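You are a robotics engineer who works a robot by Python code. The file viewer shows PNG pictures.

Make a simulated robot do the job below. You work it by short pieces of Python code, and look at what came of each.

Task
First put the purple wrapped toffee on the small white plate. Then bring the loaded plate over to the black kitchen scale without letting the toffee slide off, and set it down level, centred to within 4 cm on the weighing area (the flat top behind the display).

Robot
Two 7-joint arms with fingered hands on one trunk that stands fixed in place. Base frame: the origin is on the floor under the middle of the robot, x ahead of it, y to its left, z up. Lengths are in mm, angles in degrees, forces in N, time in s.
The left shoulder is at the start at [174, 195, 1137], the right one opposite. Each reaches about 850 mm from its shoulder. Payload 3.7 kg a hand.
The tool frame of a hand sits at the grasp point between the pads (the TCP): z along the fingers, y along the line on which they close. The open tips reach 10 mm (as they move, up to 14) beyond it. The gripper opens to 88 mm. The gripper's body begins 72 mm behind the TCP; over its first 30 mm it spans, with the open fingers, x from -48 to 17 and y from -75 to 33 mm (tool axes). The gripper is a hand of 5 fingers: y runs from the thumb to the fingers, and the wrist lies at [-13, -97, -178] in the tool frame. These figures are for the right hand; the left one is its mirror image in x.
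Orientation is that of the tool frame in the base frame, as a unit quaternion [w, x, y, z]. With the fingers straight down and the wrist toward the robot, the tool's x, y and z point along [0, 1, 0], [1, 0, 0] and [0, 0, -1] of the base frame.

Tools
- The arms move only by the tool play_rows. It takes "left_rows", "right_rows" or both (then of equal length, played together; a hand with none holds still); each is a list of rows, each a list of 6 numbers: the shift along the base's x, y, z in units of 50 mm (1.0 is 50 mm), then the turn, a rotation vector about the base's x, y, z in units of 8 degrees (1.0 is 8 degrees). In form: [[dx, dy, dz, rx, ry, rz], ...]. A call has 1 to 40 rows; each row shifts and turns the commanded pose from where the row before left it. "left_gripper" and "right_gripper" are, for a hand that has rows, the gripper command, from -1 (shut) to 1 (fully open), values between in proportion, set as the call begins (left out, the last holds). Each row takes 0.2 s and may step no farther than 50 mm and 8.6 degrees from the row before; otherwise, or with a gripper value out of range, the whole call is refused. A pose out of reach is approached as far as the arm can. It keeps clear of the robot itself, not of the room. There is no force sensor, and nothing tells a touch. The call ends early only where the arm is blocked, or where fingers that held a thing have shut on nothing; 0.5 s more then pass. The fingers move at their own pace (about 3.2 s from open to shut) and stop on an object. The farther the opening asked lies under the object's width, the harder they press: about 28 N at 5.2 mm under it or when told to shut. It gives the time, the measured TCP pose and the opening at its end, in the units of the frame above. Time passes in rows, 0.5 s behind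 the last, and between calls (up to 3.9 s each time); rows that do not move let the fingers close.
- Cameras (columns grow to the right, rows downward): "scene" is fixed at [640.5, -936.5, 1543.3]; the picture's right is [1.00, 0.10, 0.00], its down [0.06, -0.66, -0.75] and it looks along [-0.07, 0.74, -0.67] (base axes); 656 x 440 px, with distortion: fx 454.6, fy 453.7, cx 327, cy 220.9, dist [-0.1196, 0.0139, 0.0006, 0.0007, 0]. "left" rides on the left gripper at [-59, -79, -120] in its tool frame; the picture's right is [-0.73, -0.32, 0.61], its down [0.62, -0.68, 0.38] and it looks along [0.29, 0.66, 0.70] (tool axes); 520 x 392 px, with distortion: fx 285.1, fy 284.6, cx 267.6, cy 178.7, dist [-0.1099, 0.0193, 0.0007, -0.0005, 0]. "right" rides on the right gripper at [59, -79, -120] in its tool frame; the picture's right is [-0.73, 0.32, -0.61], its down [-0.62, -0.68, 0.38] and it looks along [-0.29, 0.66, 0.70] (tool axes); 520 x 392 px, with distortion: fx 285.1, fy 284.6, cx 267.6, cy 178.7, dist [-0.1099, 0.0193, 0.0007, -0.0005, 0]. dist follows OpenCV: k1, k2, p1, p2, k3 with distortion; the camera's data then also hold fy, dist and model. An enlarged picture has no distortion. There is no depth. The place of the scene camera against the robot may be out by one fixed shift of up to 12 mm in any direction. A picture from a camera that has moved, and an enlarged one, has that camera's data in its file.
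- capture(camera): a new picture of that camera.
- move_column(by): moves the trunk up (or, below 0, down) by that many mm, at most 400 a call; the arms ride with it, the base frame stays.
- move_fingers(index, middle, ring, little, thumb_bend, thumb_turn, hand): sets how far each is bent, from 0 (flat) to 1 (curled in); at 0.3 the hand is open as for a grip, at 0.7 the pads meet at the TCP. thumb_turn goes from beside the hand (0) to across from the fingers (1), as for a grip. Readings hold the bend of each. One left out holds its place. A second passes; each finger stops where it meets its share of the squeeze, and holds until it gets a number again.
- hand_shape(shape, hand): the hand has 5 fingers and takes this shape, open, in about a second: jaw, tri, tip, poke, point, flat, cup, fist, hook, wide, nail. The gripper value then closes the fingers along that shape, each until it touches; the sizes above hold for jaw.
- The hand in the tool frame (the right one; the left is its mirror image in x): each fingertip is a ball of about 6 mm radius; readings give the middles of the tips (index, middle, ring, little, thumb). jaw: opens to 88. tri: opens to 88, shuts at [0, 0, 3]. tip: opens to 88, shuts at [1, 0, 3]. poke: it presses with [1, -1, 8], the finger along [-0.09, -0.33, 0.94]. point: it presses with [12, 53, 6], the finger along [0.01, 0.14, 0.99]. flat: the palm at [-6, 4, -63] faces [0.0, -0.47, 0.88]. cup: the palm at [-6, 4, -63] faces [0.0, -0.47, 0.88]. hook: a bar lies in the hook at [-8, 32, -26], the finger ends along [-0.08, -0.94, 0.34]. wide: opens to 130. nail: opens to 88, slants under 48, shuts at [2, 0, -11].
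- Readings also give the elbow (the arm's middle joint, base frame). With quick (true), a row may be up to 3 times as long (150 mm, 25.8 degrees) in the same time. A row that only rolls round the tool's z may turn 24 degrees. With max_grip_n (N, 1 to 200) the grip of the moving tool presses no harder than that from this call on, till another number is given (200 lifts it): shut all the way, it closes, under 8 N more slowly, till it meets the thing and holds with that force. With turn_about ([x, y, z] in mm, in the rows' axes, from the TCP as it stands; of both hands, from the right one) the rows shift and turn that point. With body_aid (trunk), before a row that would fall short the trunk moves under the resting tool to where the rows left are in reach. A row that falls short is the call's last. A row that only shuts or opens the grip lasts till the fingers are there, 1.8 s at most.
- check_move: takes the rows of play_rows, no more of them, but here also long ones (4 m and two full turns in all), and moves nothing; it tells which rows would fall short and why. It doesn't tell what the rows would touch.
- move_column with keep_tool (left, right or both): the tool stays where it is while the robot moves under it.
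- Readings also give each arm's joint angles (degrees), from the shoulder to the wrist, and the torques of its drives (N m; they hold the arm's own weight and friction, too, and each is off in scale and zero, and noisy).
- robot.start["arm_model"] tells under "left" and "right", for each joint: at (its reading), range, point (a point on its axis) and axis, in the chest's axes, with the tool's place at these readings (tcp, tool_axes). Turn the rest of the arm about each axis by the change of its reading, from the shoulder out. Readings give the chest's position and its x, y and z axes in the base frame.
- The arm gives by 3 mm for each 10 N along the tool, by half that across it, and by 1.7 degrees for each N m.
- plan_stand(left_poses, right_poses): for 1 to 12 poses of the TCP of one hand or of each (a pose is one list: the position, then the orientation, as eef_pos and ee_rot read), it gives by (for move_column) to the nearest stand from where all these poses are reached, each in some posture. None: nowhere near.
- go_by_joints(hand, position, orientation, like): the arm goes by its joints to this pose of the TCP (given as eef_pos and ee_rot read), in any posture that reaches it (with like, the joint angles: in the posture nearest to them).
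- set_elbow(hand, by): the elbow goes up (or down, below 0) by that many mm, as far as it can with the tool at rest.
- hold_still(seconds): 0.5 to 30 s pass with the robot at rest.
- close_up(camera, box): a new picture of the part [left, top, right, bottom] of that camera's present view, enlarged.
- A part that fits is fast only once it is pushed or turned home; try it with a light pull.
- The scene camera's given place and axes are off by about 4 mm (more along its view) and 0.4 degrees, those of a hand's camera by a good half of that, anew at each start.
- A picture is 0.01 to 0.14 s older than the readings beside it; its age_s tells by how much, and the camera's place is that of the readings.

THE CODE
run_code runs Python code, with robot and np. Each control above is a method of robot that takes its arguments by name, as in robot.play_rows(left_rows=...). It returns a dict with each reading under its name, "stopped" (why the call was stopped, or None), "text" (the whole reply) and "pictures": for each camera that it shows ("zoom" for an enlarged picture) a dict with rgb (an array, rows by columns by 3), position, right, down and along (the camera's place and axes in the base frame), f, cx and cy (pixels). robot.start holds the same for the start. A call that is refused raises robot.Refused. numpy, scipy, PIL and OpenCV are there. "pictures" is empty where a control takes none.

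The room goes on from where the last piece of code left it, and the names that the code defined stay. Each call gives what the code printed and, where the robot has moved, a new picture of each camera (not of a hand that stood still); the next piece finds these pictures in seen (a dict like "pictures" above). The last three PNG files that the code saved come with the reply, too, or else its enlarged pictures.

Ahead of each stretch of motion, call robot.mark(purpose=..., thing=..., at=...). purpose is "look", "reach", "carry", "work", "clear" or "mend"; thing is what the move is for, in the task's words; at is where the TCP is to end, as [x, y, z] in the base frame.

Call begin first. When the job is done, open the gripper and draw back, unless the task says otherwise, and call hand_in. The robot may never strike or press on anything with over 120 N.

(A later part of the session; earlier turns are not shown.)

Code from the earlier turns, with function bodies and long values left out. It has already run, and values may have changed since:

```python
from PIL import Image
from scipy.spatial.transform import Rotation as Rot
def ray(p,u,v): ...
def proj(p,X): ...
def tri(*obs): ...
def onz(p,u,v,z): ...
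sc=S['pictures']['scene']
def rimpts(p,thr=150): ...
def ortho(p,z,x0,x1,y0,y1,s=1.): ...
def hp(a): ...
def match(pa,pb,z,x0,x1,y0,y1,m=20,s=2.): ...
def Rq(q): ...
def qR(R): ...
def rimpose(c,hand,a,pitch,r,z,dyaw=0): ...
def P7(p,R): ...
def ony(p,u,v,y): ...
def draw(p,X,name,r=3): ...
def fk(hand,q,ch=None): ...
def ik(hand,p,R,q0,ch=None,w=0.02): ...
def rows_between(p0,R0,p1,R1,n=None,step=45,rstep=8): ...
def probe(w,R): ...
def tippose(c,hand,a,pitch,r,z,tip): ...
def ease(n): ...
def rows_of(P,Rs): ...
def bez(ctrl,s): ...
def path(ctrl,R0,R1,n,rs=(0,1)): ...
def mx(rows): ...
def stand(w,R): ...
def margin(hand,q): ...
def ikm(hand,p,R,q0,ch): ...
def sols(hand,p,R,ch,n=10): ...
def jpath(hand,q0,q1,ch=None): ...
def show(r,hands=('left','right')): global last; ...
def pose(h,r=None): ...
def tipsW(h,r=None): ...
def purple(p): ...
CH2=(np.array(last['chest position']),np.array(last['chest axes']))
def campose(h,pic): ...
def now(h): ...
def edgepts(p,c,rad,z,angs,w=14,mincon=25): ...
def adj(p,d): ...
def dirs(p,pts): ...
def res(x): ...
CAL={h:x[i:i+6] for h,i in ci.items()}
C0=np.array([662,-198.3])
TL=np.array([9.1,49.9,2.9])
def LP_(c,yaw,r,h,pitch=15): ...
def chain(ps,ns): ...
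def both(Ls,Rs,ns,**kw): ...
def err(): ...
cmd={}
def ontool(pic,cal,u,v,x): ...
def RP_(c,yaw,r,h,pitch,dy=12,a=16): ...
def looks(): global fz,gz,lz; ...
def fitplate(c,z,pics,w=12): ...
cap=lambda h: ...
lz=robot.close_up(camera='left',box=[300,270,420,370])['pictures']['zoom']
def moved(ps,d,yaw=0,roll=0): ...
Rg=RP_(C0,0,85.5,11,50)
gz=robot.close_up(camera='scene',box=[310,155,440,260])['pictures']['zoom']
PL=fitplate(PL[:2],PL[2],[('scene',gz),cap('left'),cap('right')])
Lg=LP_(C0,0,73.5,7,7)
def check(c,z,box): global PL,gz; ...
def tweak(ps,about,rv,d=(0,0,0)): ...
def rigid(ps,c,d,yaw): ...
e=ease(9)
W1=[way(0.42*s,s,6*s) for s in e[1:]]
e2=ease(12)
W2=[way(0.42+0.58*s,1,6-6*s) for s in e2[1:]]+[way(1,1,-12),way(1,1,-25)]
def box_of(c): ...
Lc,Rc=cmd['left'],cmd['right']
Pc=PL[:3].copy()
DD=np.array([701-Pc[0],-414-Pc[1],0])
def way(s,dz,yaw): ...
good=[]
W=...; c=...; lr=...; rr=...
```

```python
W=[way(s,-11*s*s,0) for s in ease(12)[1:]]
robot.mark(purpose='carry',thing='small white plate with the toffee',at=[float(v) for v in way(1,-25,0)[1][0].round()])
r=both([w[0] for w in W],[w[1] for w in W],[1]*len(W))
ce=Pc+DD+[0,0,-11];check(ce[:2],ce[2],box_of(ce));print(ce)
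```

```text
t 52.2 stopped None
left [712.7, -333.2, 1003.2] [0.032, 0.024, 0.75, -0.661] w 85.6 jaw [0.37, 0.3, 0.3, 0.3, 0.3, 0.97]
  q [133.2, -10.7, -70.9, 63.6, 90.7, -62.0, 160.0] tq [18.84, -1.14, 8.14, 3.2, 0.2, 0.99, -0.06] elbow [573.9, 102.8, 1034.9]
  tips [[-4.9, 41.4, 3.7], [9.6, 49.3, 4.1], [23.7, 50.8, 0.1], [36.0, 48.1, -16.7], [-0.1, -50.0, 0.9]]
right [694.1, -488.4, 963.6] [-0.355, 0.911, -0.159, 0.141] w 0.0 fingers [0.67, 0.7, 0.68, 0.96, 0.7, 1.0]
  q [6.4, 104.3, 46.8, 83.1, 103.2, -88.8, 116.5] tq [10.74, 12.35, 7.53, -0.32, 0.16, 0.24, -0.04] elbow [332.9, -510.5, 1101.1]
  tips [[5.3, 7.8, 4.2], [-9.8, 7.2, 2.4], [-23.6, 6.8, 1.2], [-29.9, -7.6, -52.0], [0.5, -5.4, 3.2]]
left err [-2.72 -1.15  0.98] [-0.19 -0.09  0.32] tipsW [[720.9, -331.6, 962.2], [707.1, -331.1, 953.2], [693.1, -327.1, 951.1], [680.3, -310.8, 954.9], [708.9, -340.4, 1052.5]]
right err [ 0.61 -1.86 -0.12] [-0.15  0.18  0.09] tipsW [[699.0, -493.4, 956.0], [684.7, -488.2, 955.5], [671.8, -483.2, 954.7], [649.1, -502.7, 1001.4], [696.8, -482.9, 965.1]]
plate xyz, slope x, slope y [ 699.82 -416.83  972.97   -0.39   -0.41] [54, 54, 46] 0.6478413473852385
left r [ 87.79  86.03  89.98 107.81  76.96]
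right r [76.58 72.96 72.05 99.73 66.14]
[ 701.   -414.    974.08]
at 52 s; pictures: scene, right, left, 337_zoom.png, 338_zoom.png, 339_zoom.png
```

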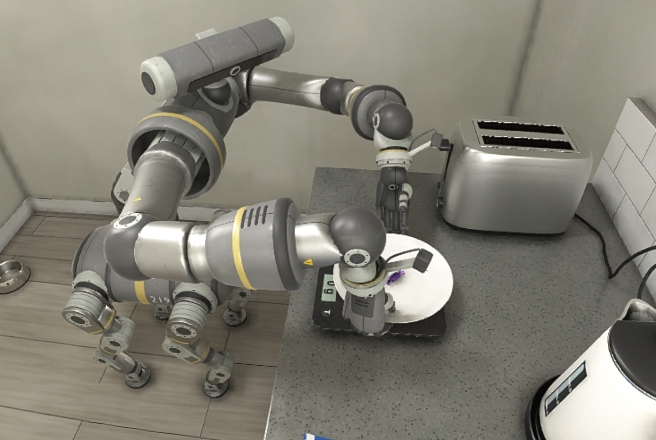

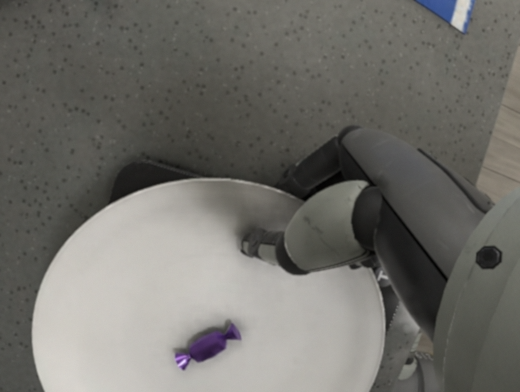

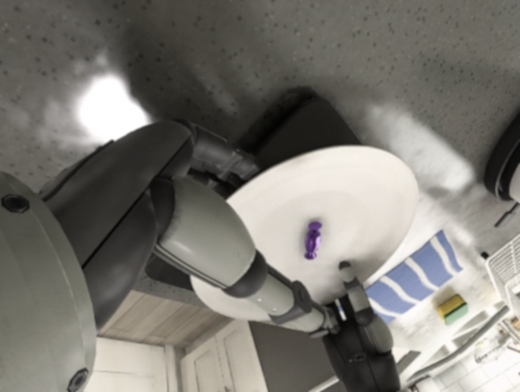

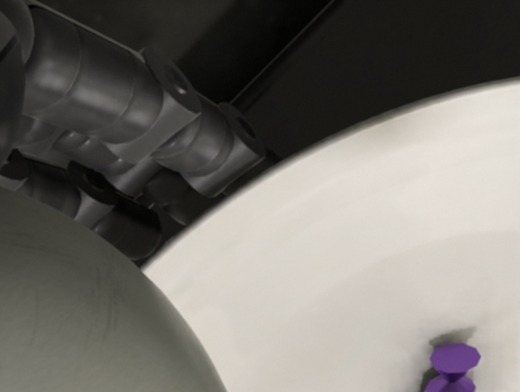

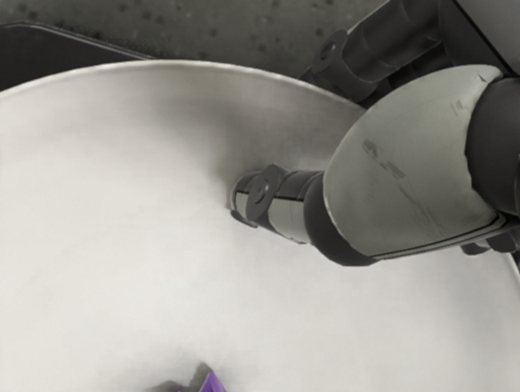

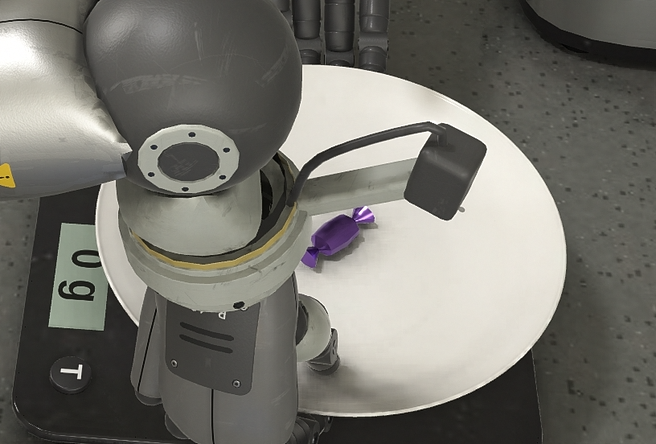

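```python
Lc,Rc=cmd['left'],cmd['right'];Pc=PL[:3].copy()
sh=lambda ps,d:(ps[0]+np.array(d,float),ps[1])
print('scale left edge seen by left cam',onz(adj(lz,CAL['left']),335,0,930),onz(adj(lz,CAL['left']),245,90,930))
r=both([sh(Lc,[1,2.5,-12]),sh(Lc,[1,4,-20]),sh(Lc,[1,5,-26])],[sh(Rc,[1,2,-9]),sh(Rc,[1,3,-12]),sh(Rc,[1,3,-12.5])],[3,3,3])
check(Pc[:2]+[1,3],Pc[2]-18,box_of(Pc+[0,0,-18]))
```

```text
scale left edge seen by left cam [ 753.9 -332.8  930. ] [ 727.4 -332.7  930. ]
t 54.5 stopped None
left [713.8, -327.1, 975.8] [0.032, 0.025, 0.75, -0.66] w 85.0 jaw [0.39, 0.3, 0.3, 0.3, 0.3, 0.97]
  q [139.5, -7.5, -85.4, 65.9, 103.9, -50.8, 158.7] tq [18.06, 0.27, 8.45, 0.61, 0.2, 0.81, -0.11] elbow [579.6, 124.1, 1062.5]
  tips [[-4.4, 39.4, 4.6], [9.6, 49.3, 4.1], [23.7, 50.8, 0.1], [36.0, 48.1, -16.7], [-0.1, -50.0, 0.9]]
right [696.0, -484.8, 951.8] [-0.355, 0.91, -0.159, 0.141] w 0.0 fingers [0.68, 0.69, 0.67, 0.96, 0.7, 1.0]
  q [5.9, 103.8, 46.4, 84.3, 102.8, -87.5, 117.3] tq [9.99, 12.14, 7.28, -0.79, 0.04, 0.27, -0.06] elbow [331.0, -512.9, 1091.5]
  tips [[4.8, 7.3, 3.8], [-7.4, 6.8, 3.5], [-23.6, 7.8, 0.7], [-29.9, -7.6, -52.0], [-0.9, -5.6, 3.4]]
left err [-2.62 -0.05 -0.42] [-0.1  -0.16  0.24] tipsW [[721.4, -326.6, 936.6], [708.2, -324.9, 925.8], [694.2, -320.8, 923.6], [681.5, -304.6, 927.4], [709.9, -334.4, 1025.1]]
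right err [ 1.51 -1.26  0.58] [-0.11  0.17  0.07] tipsW [[700.4, -489.5, 944.8], [689.3, -484.6, 943.6], [673.3, -480.6, 942.5], [651.0, -499.1, 989.6], [697.5, -478.5, 953.1]]
plate xyz, slope x, slope y [ 700.64 -412.13  954.07    0.06   -4.33] [49, 55, 48] 0.5789101234041851
left r [ 88.01  87.56  91.55 109.22  78.28]
right r [ 77.37  73.35  73.73 100.14  66.45]
at 55 s; pictures: scene, right, left, 344_zoom.png, 345_zoom.png, 346_zoom.png
```

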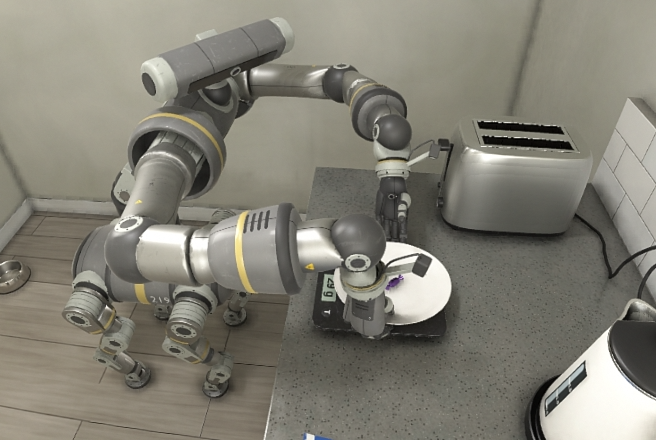

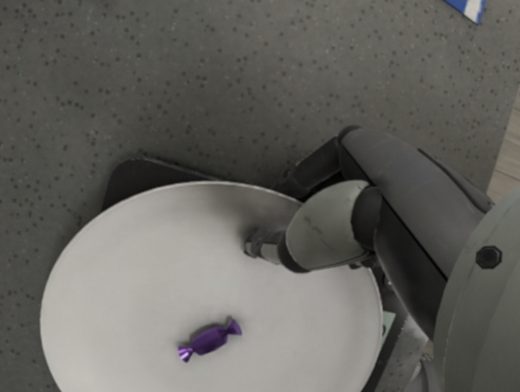

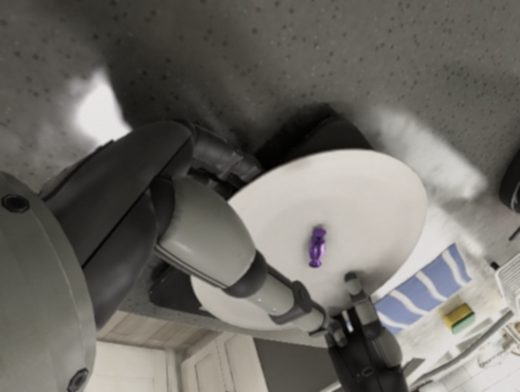

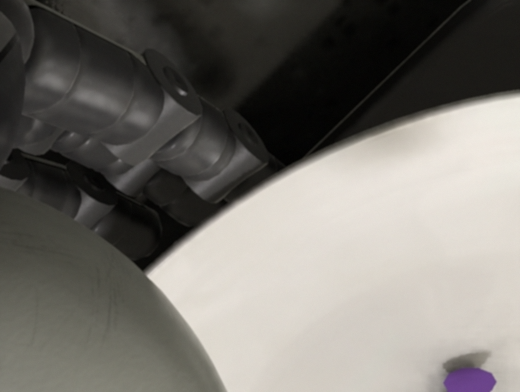

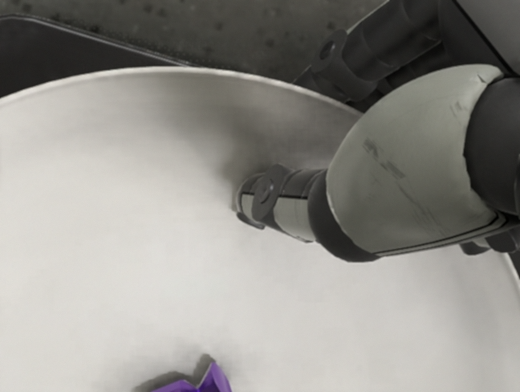

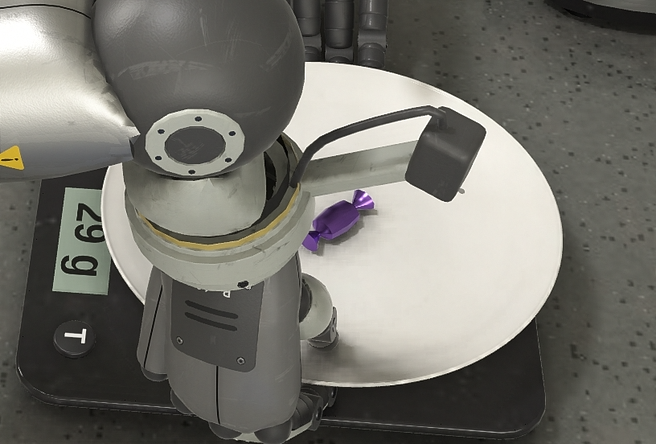

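```python
Lc,Rc=cmd['left'],cmd['right'];Pc=PL[:3].copy()
robot.mark(purpose='clear',thing='small white plate with the toffee',at=[float(v) for v in (Lc[0]+[2,30,0]).round()])
r=both([sh(Lc,[0.5,10,-1]),sh(Lc,[2,30,0])],[sh(Rc,[0,-4,-1]),sh(Rc,[0,-6,-1.5])],[3,3])
check(Pc[:2]+[0,-6],Pc[2],box_of(Pc))
```

```text
t 56.1 stopped None
left [715.5, -297.6, 976.2] [0.032, 0.026, 0.75, -0.66] w 85.2 jaw [0.31, 0.3, 0.3, 0.3, 0.3, 0.97]
  q [139.1, -2.1, -85.0, 72.0, 103.1, -51.0, 159.7] tq [17.62, 0.42, 8.07, 0.88, 0.26, 0.49, -0.08] elbow [584.3, 151.5, 1058.6]
  tips [[-4.5, 49.1, 1.7], [9.6, 49.3, 4.1], [23.7, 50.8, 0.1], [36.0, 48.1, -16.7], [-0.1, -50.0, 0.9]]
right [696.3, -490.5, 949.8] [-0.355, 0.91, -0.159, 0.141] w 0.0 fingers [0.68, 0.7, 0.68, 0.96, 0.7, 1.0]
  q [5.6, 103.7, 46.2, 83.4, 102.8, -87.3, 116.3] tq [10.01, 12.18, 6.96, -1.01, -0.18, 0.07, -0.03] elbow [329.7, -514.0, 1092.8]
  tips [[4.8, 7.3, 3.8], [-7.4, 6.8, 3.5], [-24.5, 7.2, 1.8], [-29.9, -7.6, -52.0], [-0.9, -5.6, 3.4]]
left err [-2.92 -0.55 -0.02] [-0.1  -0.24  0.15] tipsW [[724.0, -293.0, 927.8], [710.0, -295.4, 926.2], [696.0, -291.3, 924.0], [683.3, -275.0, 927.8], [711.5, -304.9, 1025.5]]
right err [ 1.81 -0.96  0.08] [-0.11  0.17  0.07] tipsW [[700.7, -495.2, 942.8], [689.6, -490.3, 941.6], [673.3, -484.9, 940.0], [651.3, -504.8, 987.6], [697.8, -484.2, 951.1]]
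plate xyz, slope x, slope y [ 700.81 -416.07  953.07   -1.44   -3.13] [49, 49, 47] 0.5772437245539805
left r [125.24 121.02 124.87 142.16 111.69]
right r [ 79.13  75.07  74.12 101.6   68.19]
at 56 s; pictures: scene, right, left, 351_zoom.png, 352_zoom.png, 353_zoom.png
```

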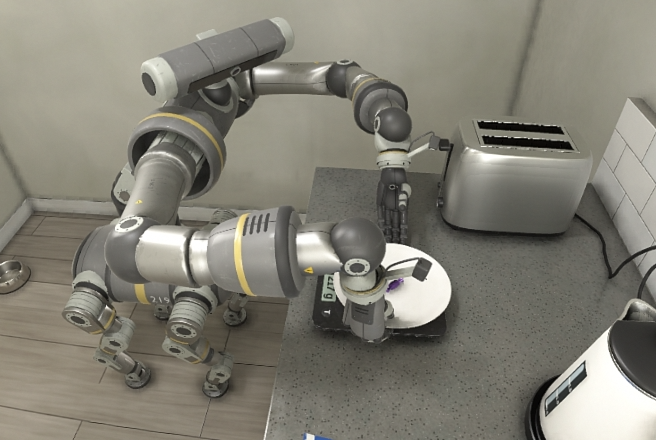

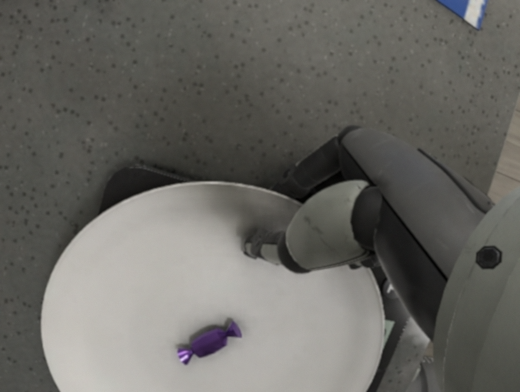

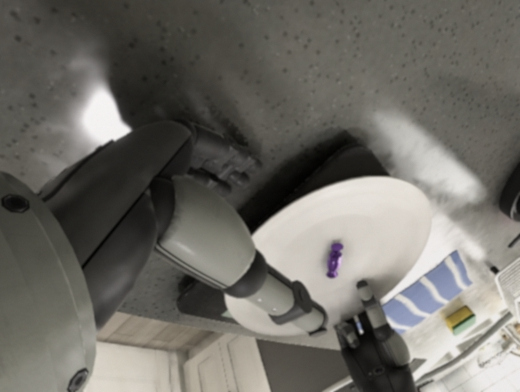

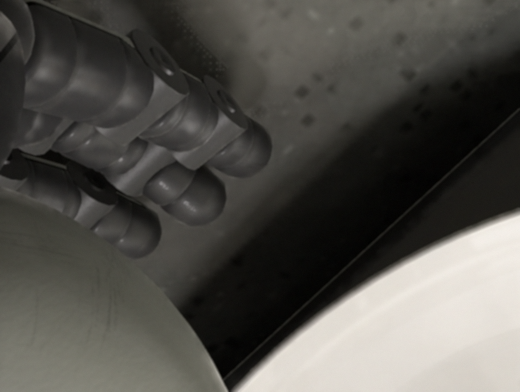

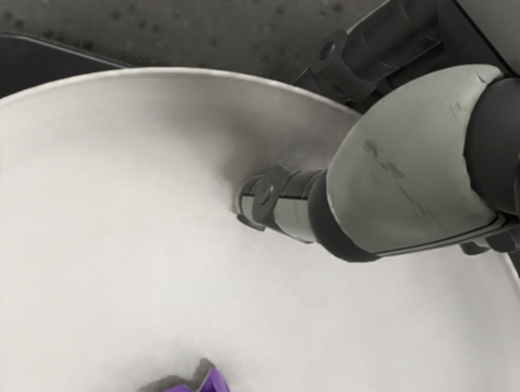

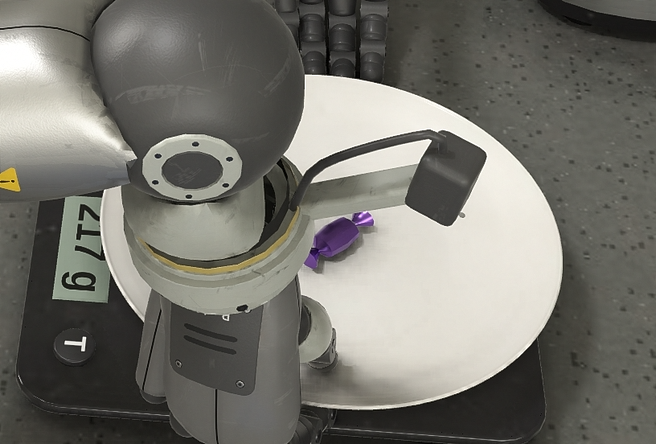

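```python
Lc,Rc=cmd['left'],cmd['right'];Pc=PL[:3].copy()
robot.mark(purpose='clear',thing='small white plate with the toffee',at=[float(v) for v in (Rc[0]+[-7,-45,-3]).round()])
r=robot.move_fingers(thumb_bend=0.42,hand='right');show(r,['right']);print(tipsW('right'))
if r['right_fingertips'][4][1]<-16:
    r=both([sh(Lc,[-1,12,10]),sh(Lc,[-5,30,32]),sh(Lc,[-10,48,52])],[sh(Rc,[-2,-12,0]),sh(Rc,[-4,-27,-0.5]),sh(Rc,[-7,-45,-3])],[3,3,3])
check(Pc[:2]+[0,-5],Pc[2]-2,box_of(Pc))
```

```text
t 57.4 stopped None
right [696.2, -490.5, 949.9] [-0.355, 0.91, -0.159, 0.141] w 29.1 fingers [0.68, 0.7, 0.68, 0.96, 0.35, 0.99]
  q [5.7, 103.7, 46.2, 83.5, 102.7, -87.3, 116.3] tq [9.96, 12.08, 7.0, -1.0, -0.01, 0.17, -0.06] elbow [329.7, -514.0, 1092.8]
  tips [[4.8, 7.3, 3.8], [-8.0, 7.4, 1.8], [-24.5, 7.2, 1.8], [-29.9, -7.6, -52.0], [-0.5, -37.3, 5.0]]
[[ 700.6 -495.2  942.9]
 [ 688.2 -491.5  942.4]
 [ 673.2 -484.9  940.1]
 [ 651.2 -504.8  987.7]
 [ 704.7 -461.3  972.1]]
t 59.6 stopped None
left [705.4, -249.9, 1027.0] [0.031, 0.025, 0.75, -0.661] w 85.2 jaw [0.31, 0.3, 0.3, 0.3, 0.3, 0.97]
  q [143.6, 5.9, -82.3, 80.7, 106.2, -54.7, 162.4] tq [17.82, 1.08, 8.52, 0.56, 0.2, 0.52, -0.09] elbow [583.3, 199.3, 1085.5]
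  tips [[-4.5, 49.1, 1.7], [9.6, 49.3, 4.1], [23.7, 50.8, 0.1], [36.0, 48.1, -16.7], [-0.1, -50.0, 0.9]]
right [687.7, -535.8, 947.4] [-0.355, 0.911, -0.159, 0.14] w 29.8 fingers [0.68, 0.7, 0.68, 0.96, 0.5, 0.99]
  q [5.6, 102.9, 45.4, 75.9, 102.7, -88.2, 108.2] tq [9.74, 12.49, 6.85, -0.29, -0.11, 0.06, 0.01] elbow [330.0, -515.1, 1090.9]
  tips [[4.8, 7.3, 3.8], [-9.0, 5.7, 2.7], [-24.5, 7.2, 1.8], [-29.9, -7.6, -52.0], [-0.4, -37.5, 3.2]]
left err [-3.02 -0.85 -1.22] [-0.18 -0.08  0.16] tipsW [[713.8, -245.4, 978.6], [699.8, -247.8, 977.0], [685.8, -243.7, 974.9], [673.1, -227.4, 978.7], [701.6, -257.1, 1076.3]]
right err [ 0.21 -1.26  0.68] [-0.13  0.29  0.13] tipsW [[692.1, -540.5, 940.3], [679.4, -534.7, 940.3], [664.7, -530.2, 937.7], [642.8, -550.2, 985.3], [695.6, -507.6, 971.0]]
plate xyz, slope x, slope y [ 701.45 -413.98  949.78    0.07   -0.22] [50, 52, 29] 0.3379941037679117
left r [169.03 166.19 171.   188.72 156.88]
right r [126.86 122.72 121.89 148.31  93.8 ]
at 60 s; pictures: scene, right, left, 359_zoom.png, 360_zoom.png, 361_zoom.png
```

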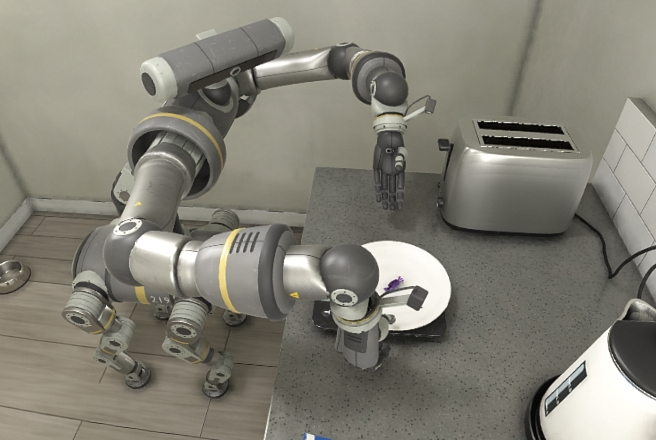

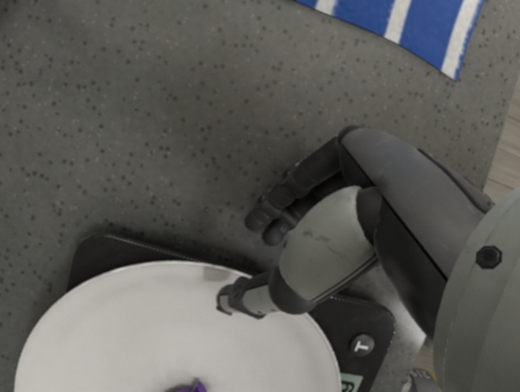

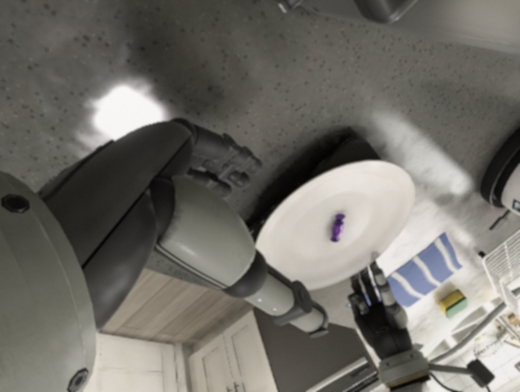

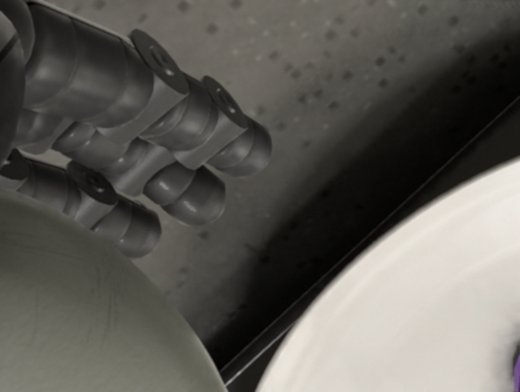

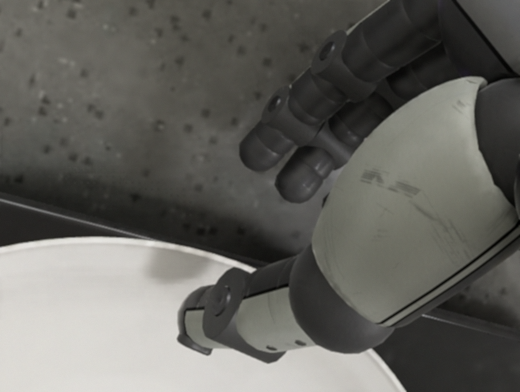

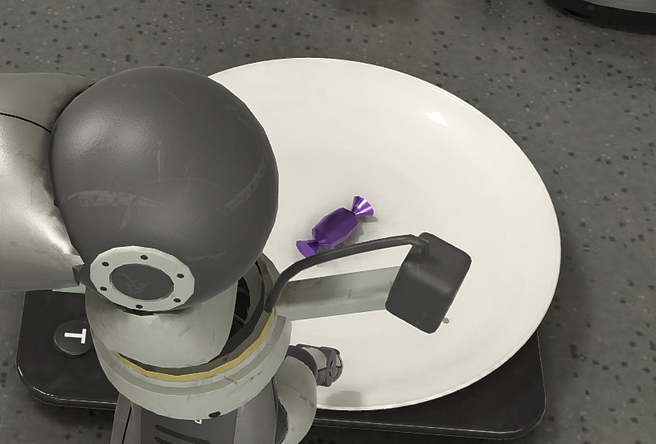

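```python
Lc,Rc=cmd['left'],cmd['right']
pe=Rc[0]+[-70,-70,115];le=Lc[0]+[-15,85,65]
rr=path([Rc[0],Rc[0]+[-10,-35,65],pe],Rc[1],Rc[1],10);lr=path([Lc[0],le],Lc[1],Lc[1],10)
c=robot.check_move(left_rows=lr,right_rows=rr);print(c['text'])
if 'every row is in reach' in c['text']:
    robot.mark(purpose='clear',thing='small white plate with the toffee',at=[float(v) for v in pe.round()])
    r=robot.play_rows(left_rows=lr,right_rows=rr,right_gripper=1);show(r)
gz=robot.close_up(camera='scene',box=[295,228,470,355])['pictures']['zoom']
PL=fitplate(PL[:2],PL[2],[('scene',gz),cap('left'),cap('right')])
A=ortho(adj(sc,CAL['scene']),930,540,830,-540,-290,1.5);Bq=ortho(adj(robot.capture(camera='scene')['pictures']['scene'],CAL['scene']),930,540,830,-540,-290,1.5)
Image.fromarray(np.hstack([A,Bq])).save('cmp.png');Image.fromarray(gz['rgb']).save('end.png')
```

```text
every row is in reach
left fingertips at the last pose, as now bent (base frame): [[700.0, -160.0, 1045.0], [686.0, -162.0, 1043.0], [673.0, -158.0, 1041.0], [659.0, -142.0, 1045.0], [687.0, -172.0, 1143.0]]
right fingertips at the last pose, as now bent (base frame): [[623.0, -610.0, 1055.0], [610.0, -604.0, 1054.0], [595.0, -600.0, 1053.0], [573.0, -620.0, 1099.0], [626.0, -578.0, 1085.0]]
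t 62.0 stopped None
left [690.6, -164.0, 1094.1] [0.032, 0.026, 0.75, -0.661] w 85.2 jaw [0.31, 0.3, 0.3, 0.3, 0.3, 0.97]
  q [147.7, 18.8, -76.9, 90.5, 112.0, -61.8, 162.6] tq [16.82, 0.48, 8.1, -0.27, 0.2, 0.51, -0.07] elbow [567.1, 275.2, 1113.5]
  tips [[-4.5, 49.1, 1.7], [9.6, 49.3, 4.1], [23.7, 50.8, 0.1], [36.0, 48.1, -16.7], [-0.1, -50.0, 0.9]]
right [618.2, -605.9, 1062.3] [-0.355, 0.91, -0.159, 0.141] w 77.7 nail [0.31, 0.93, 0.95, 0.96, 0.34, 0.98]
  q [19.9, 104.4, 47.6, 60.0, 97.8, -107.6, 94.2] tq [6.98, 16.35, 5.31, 0.37, 0.04, 0.1, -0.05] elbow [314.6, -511.5, 1118.7]
  tips [[-0.3, 48.6, 2.0], [-7.8, -3.0, -40.6], [-21.6, -6.5, -46.2], [-29.9, -7.6, -52.0], [0.4, -51.1, 0.8]]
plate xyz, slope x, slope y [ 701.35 -413.39  949.14    0.15   -0.16] [84, 70, 55] 0.34157107726795743
at 64 s; pictures: scene, right, left, cmp.png, end.png
```

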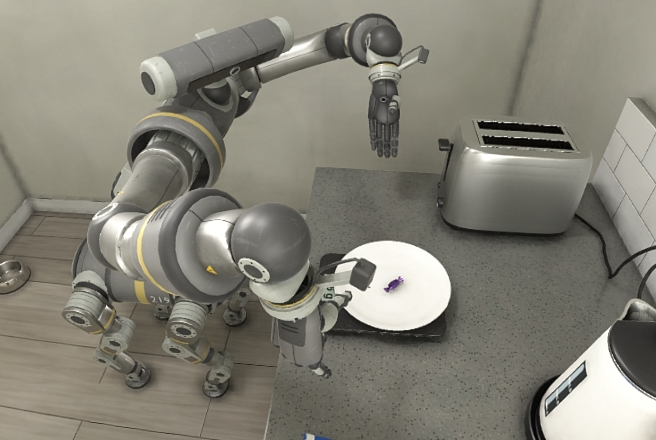

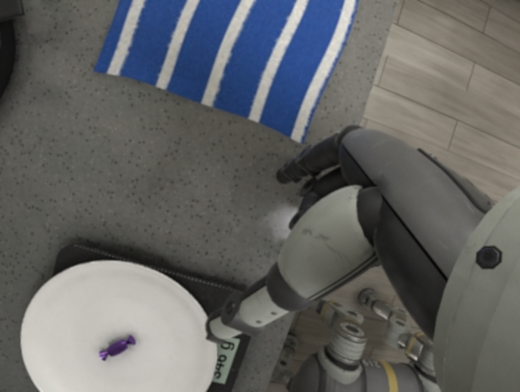

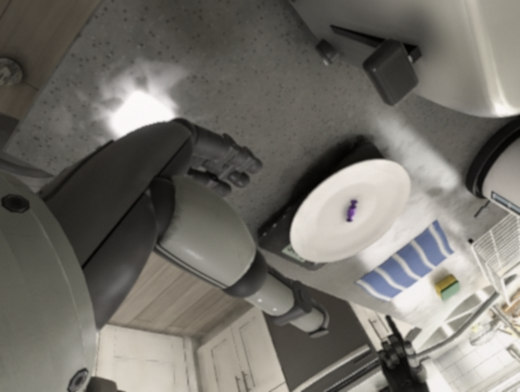

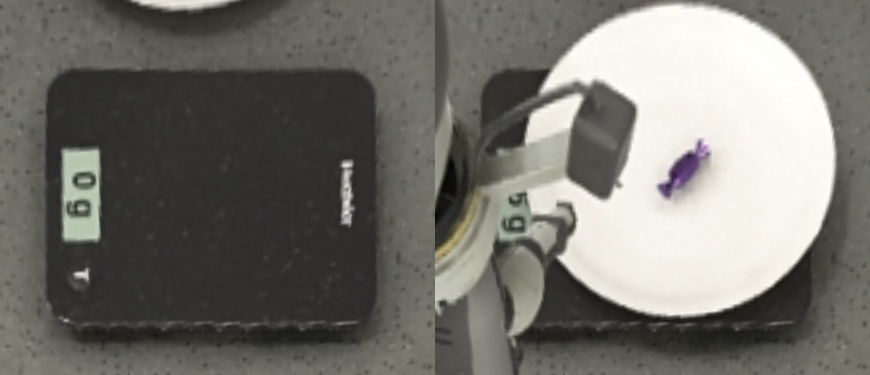

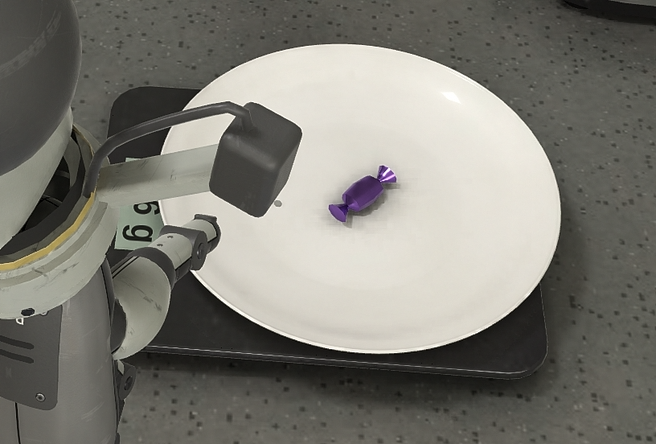

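Request:
hand_in()

```text
Handed in.
```

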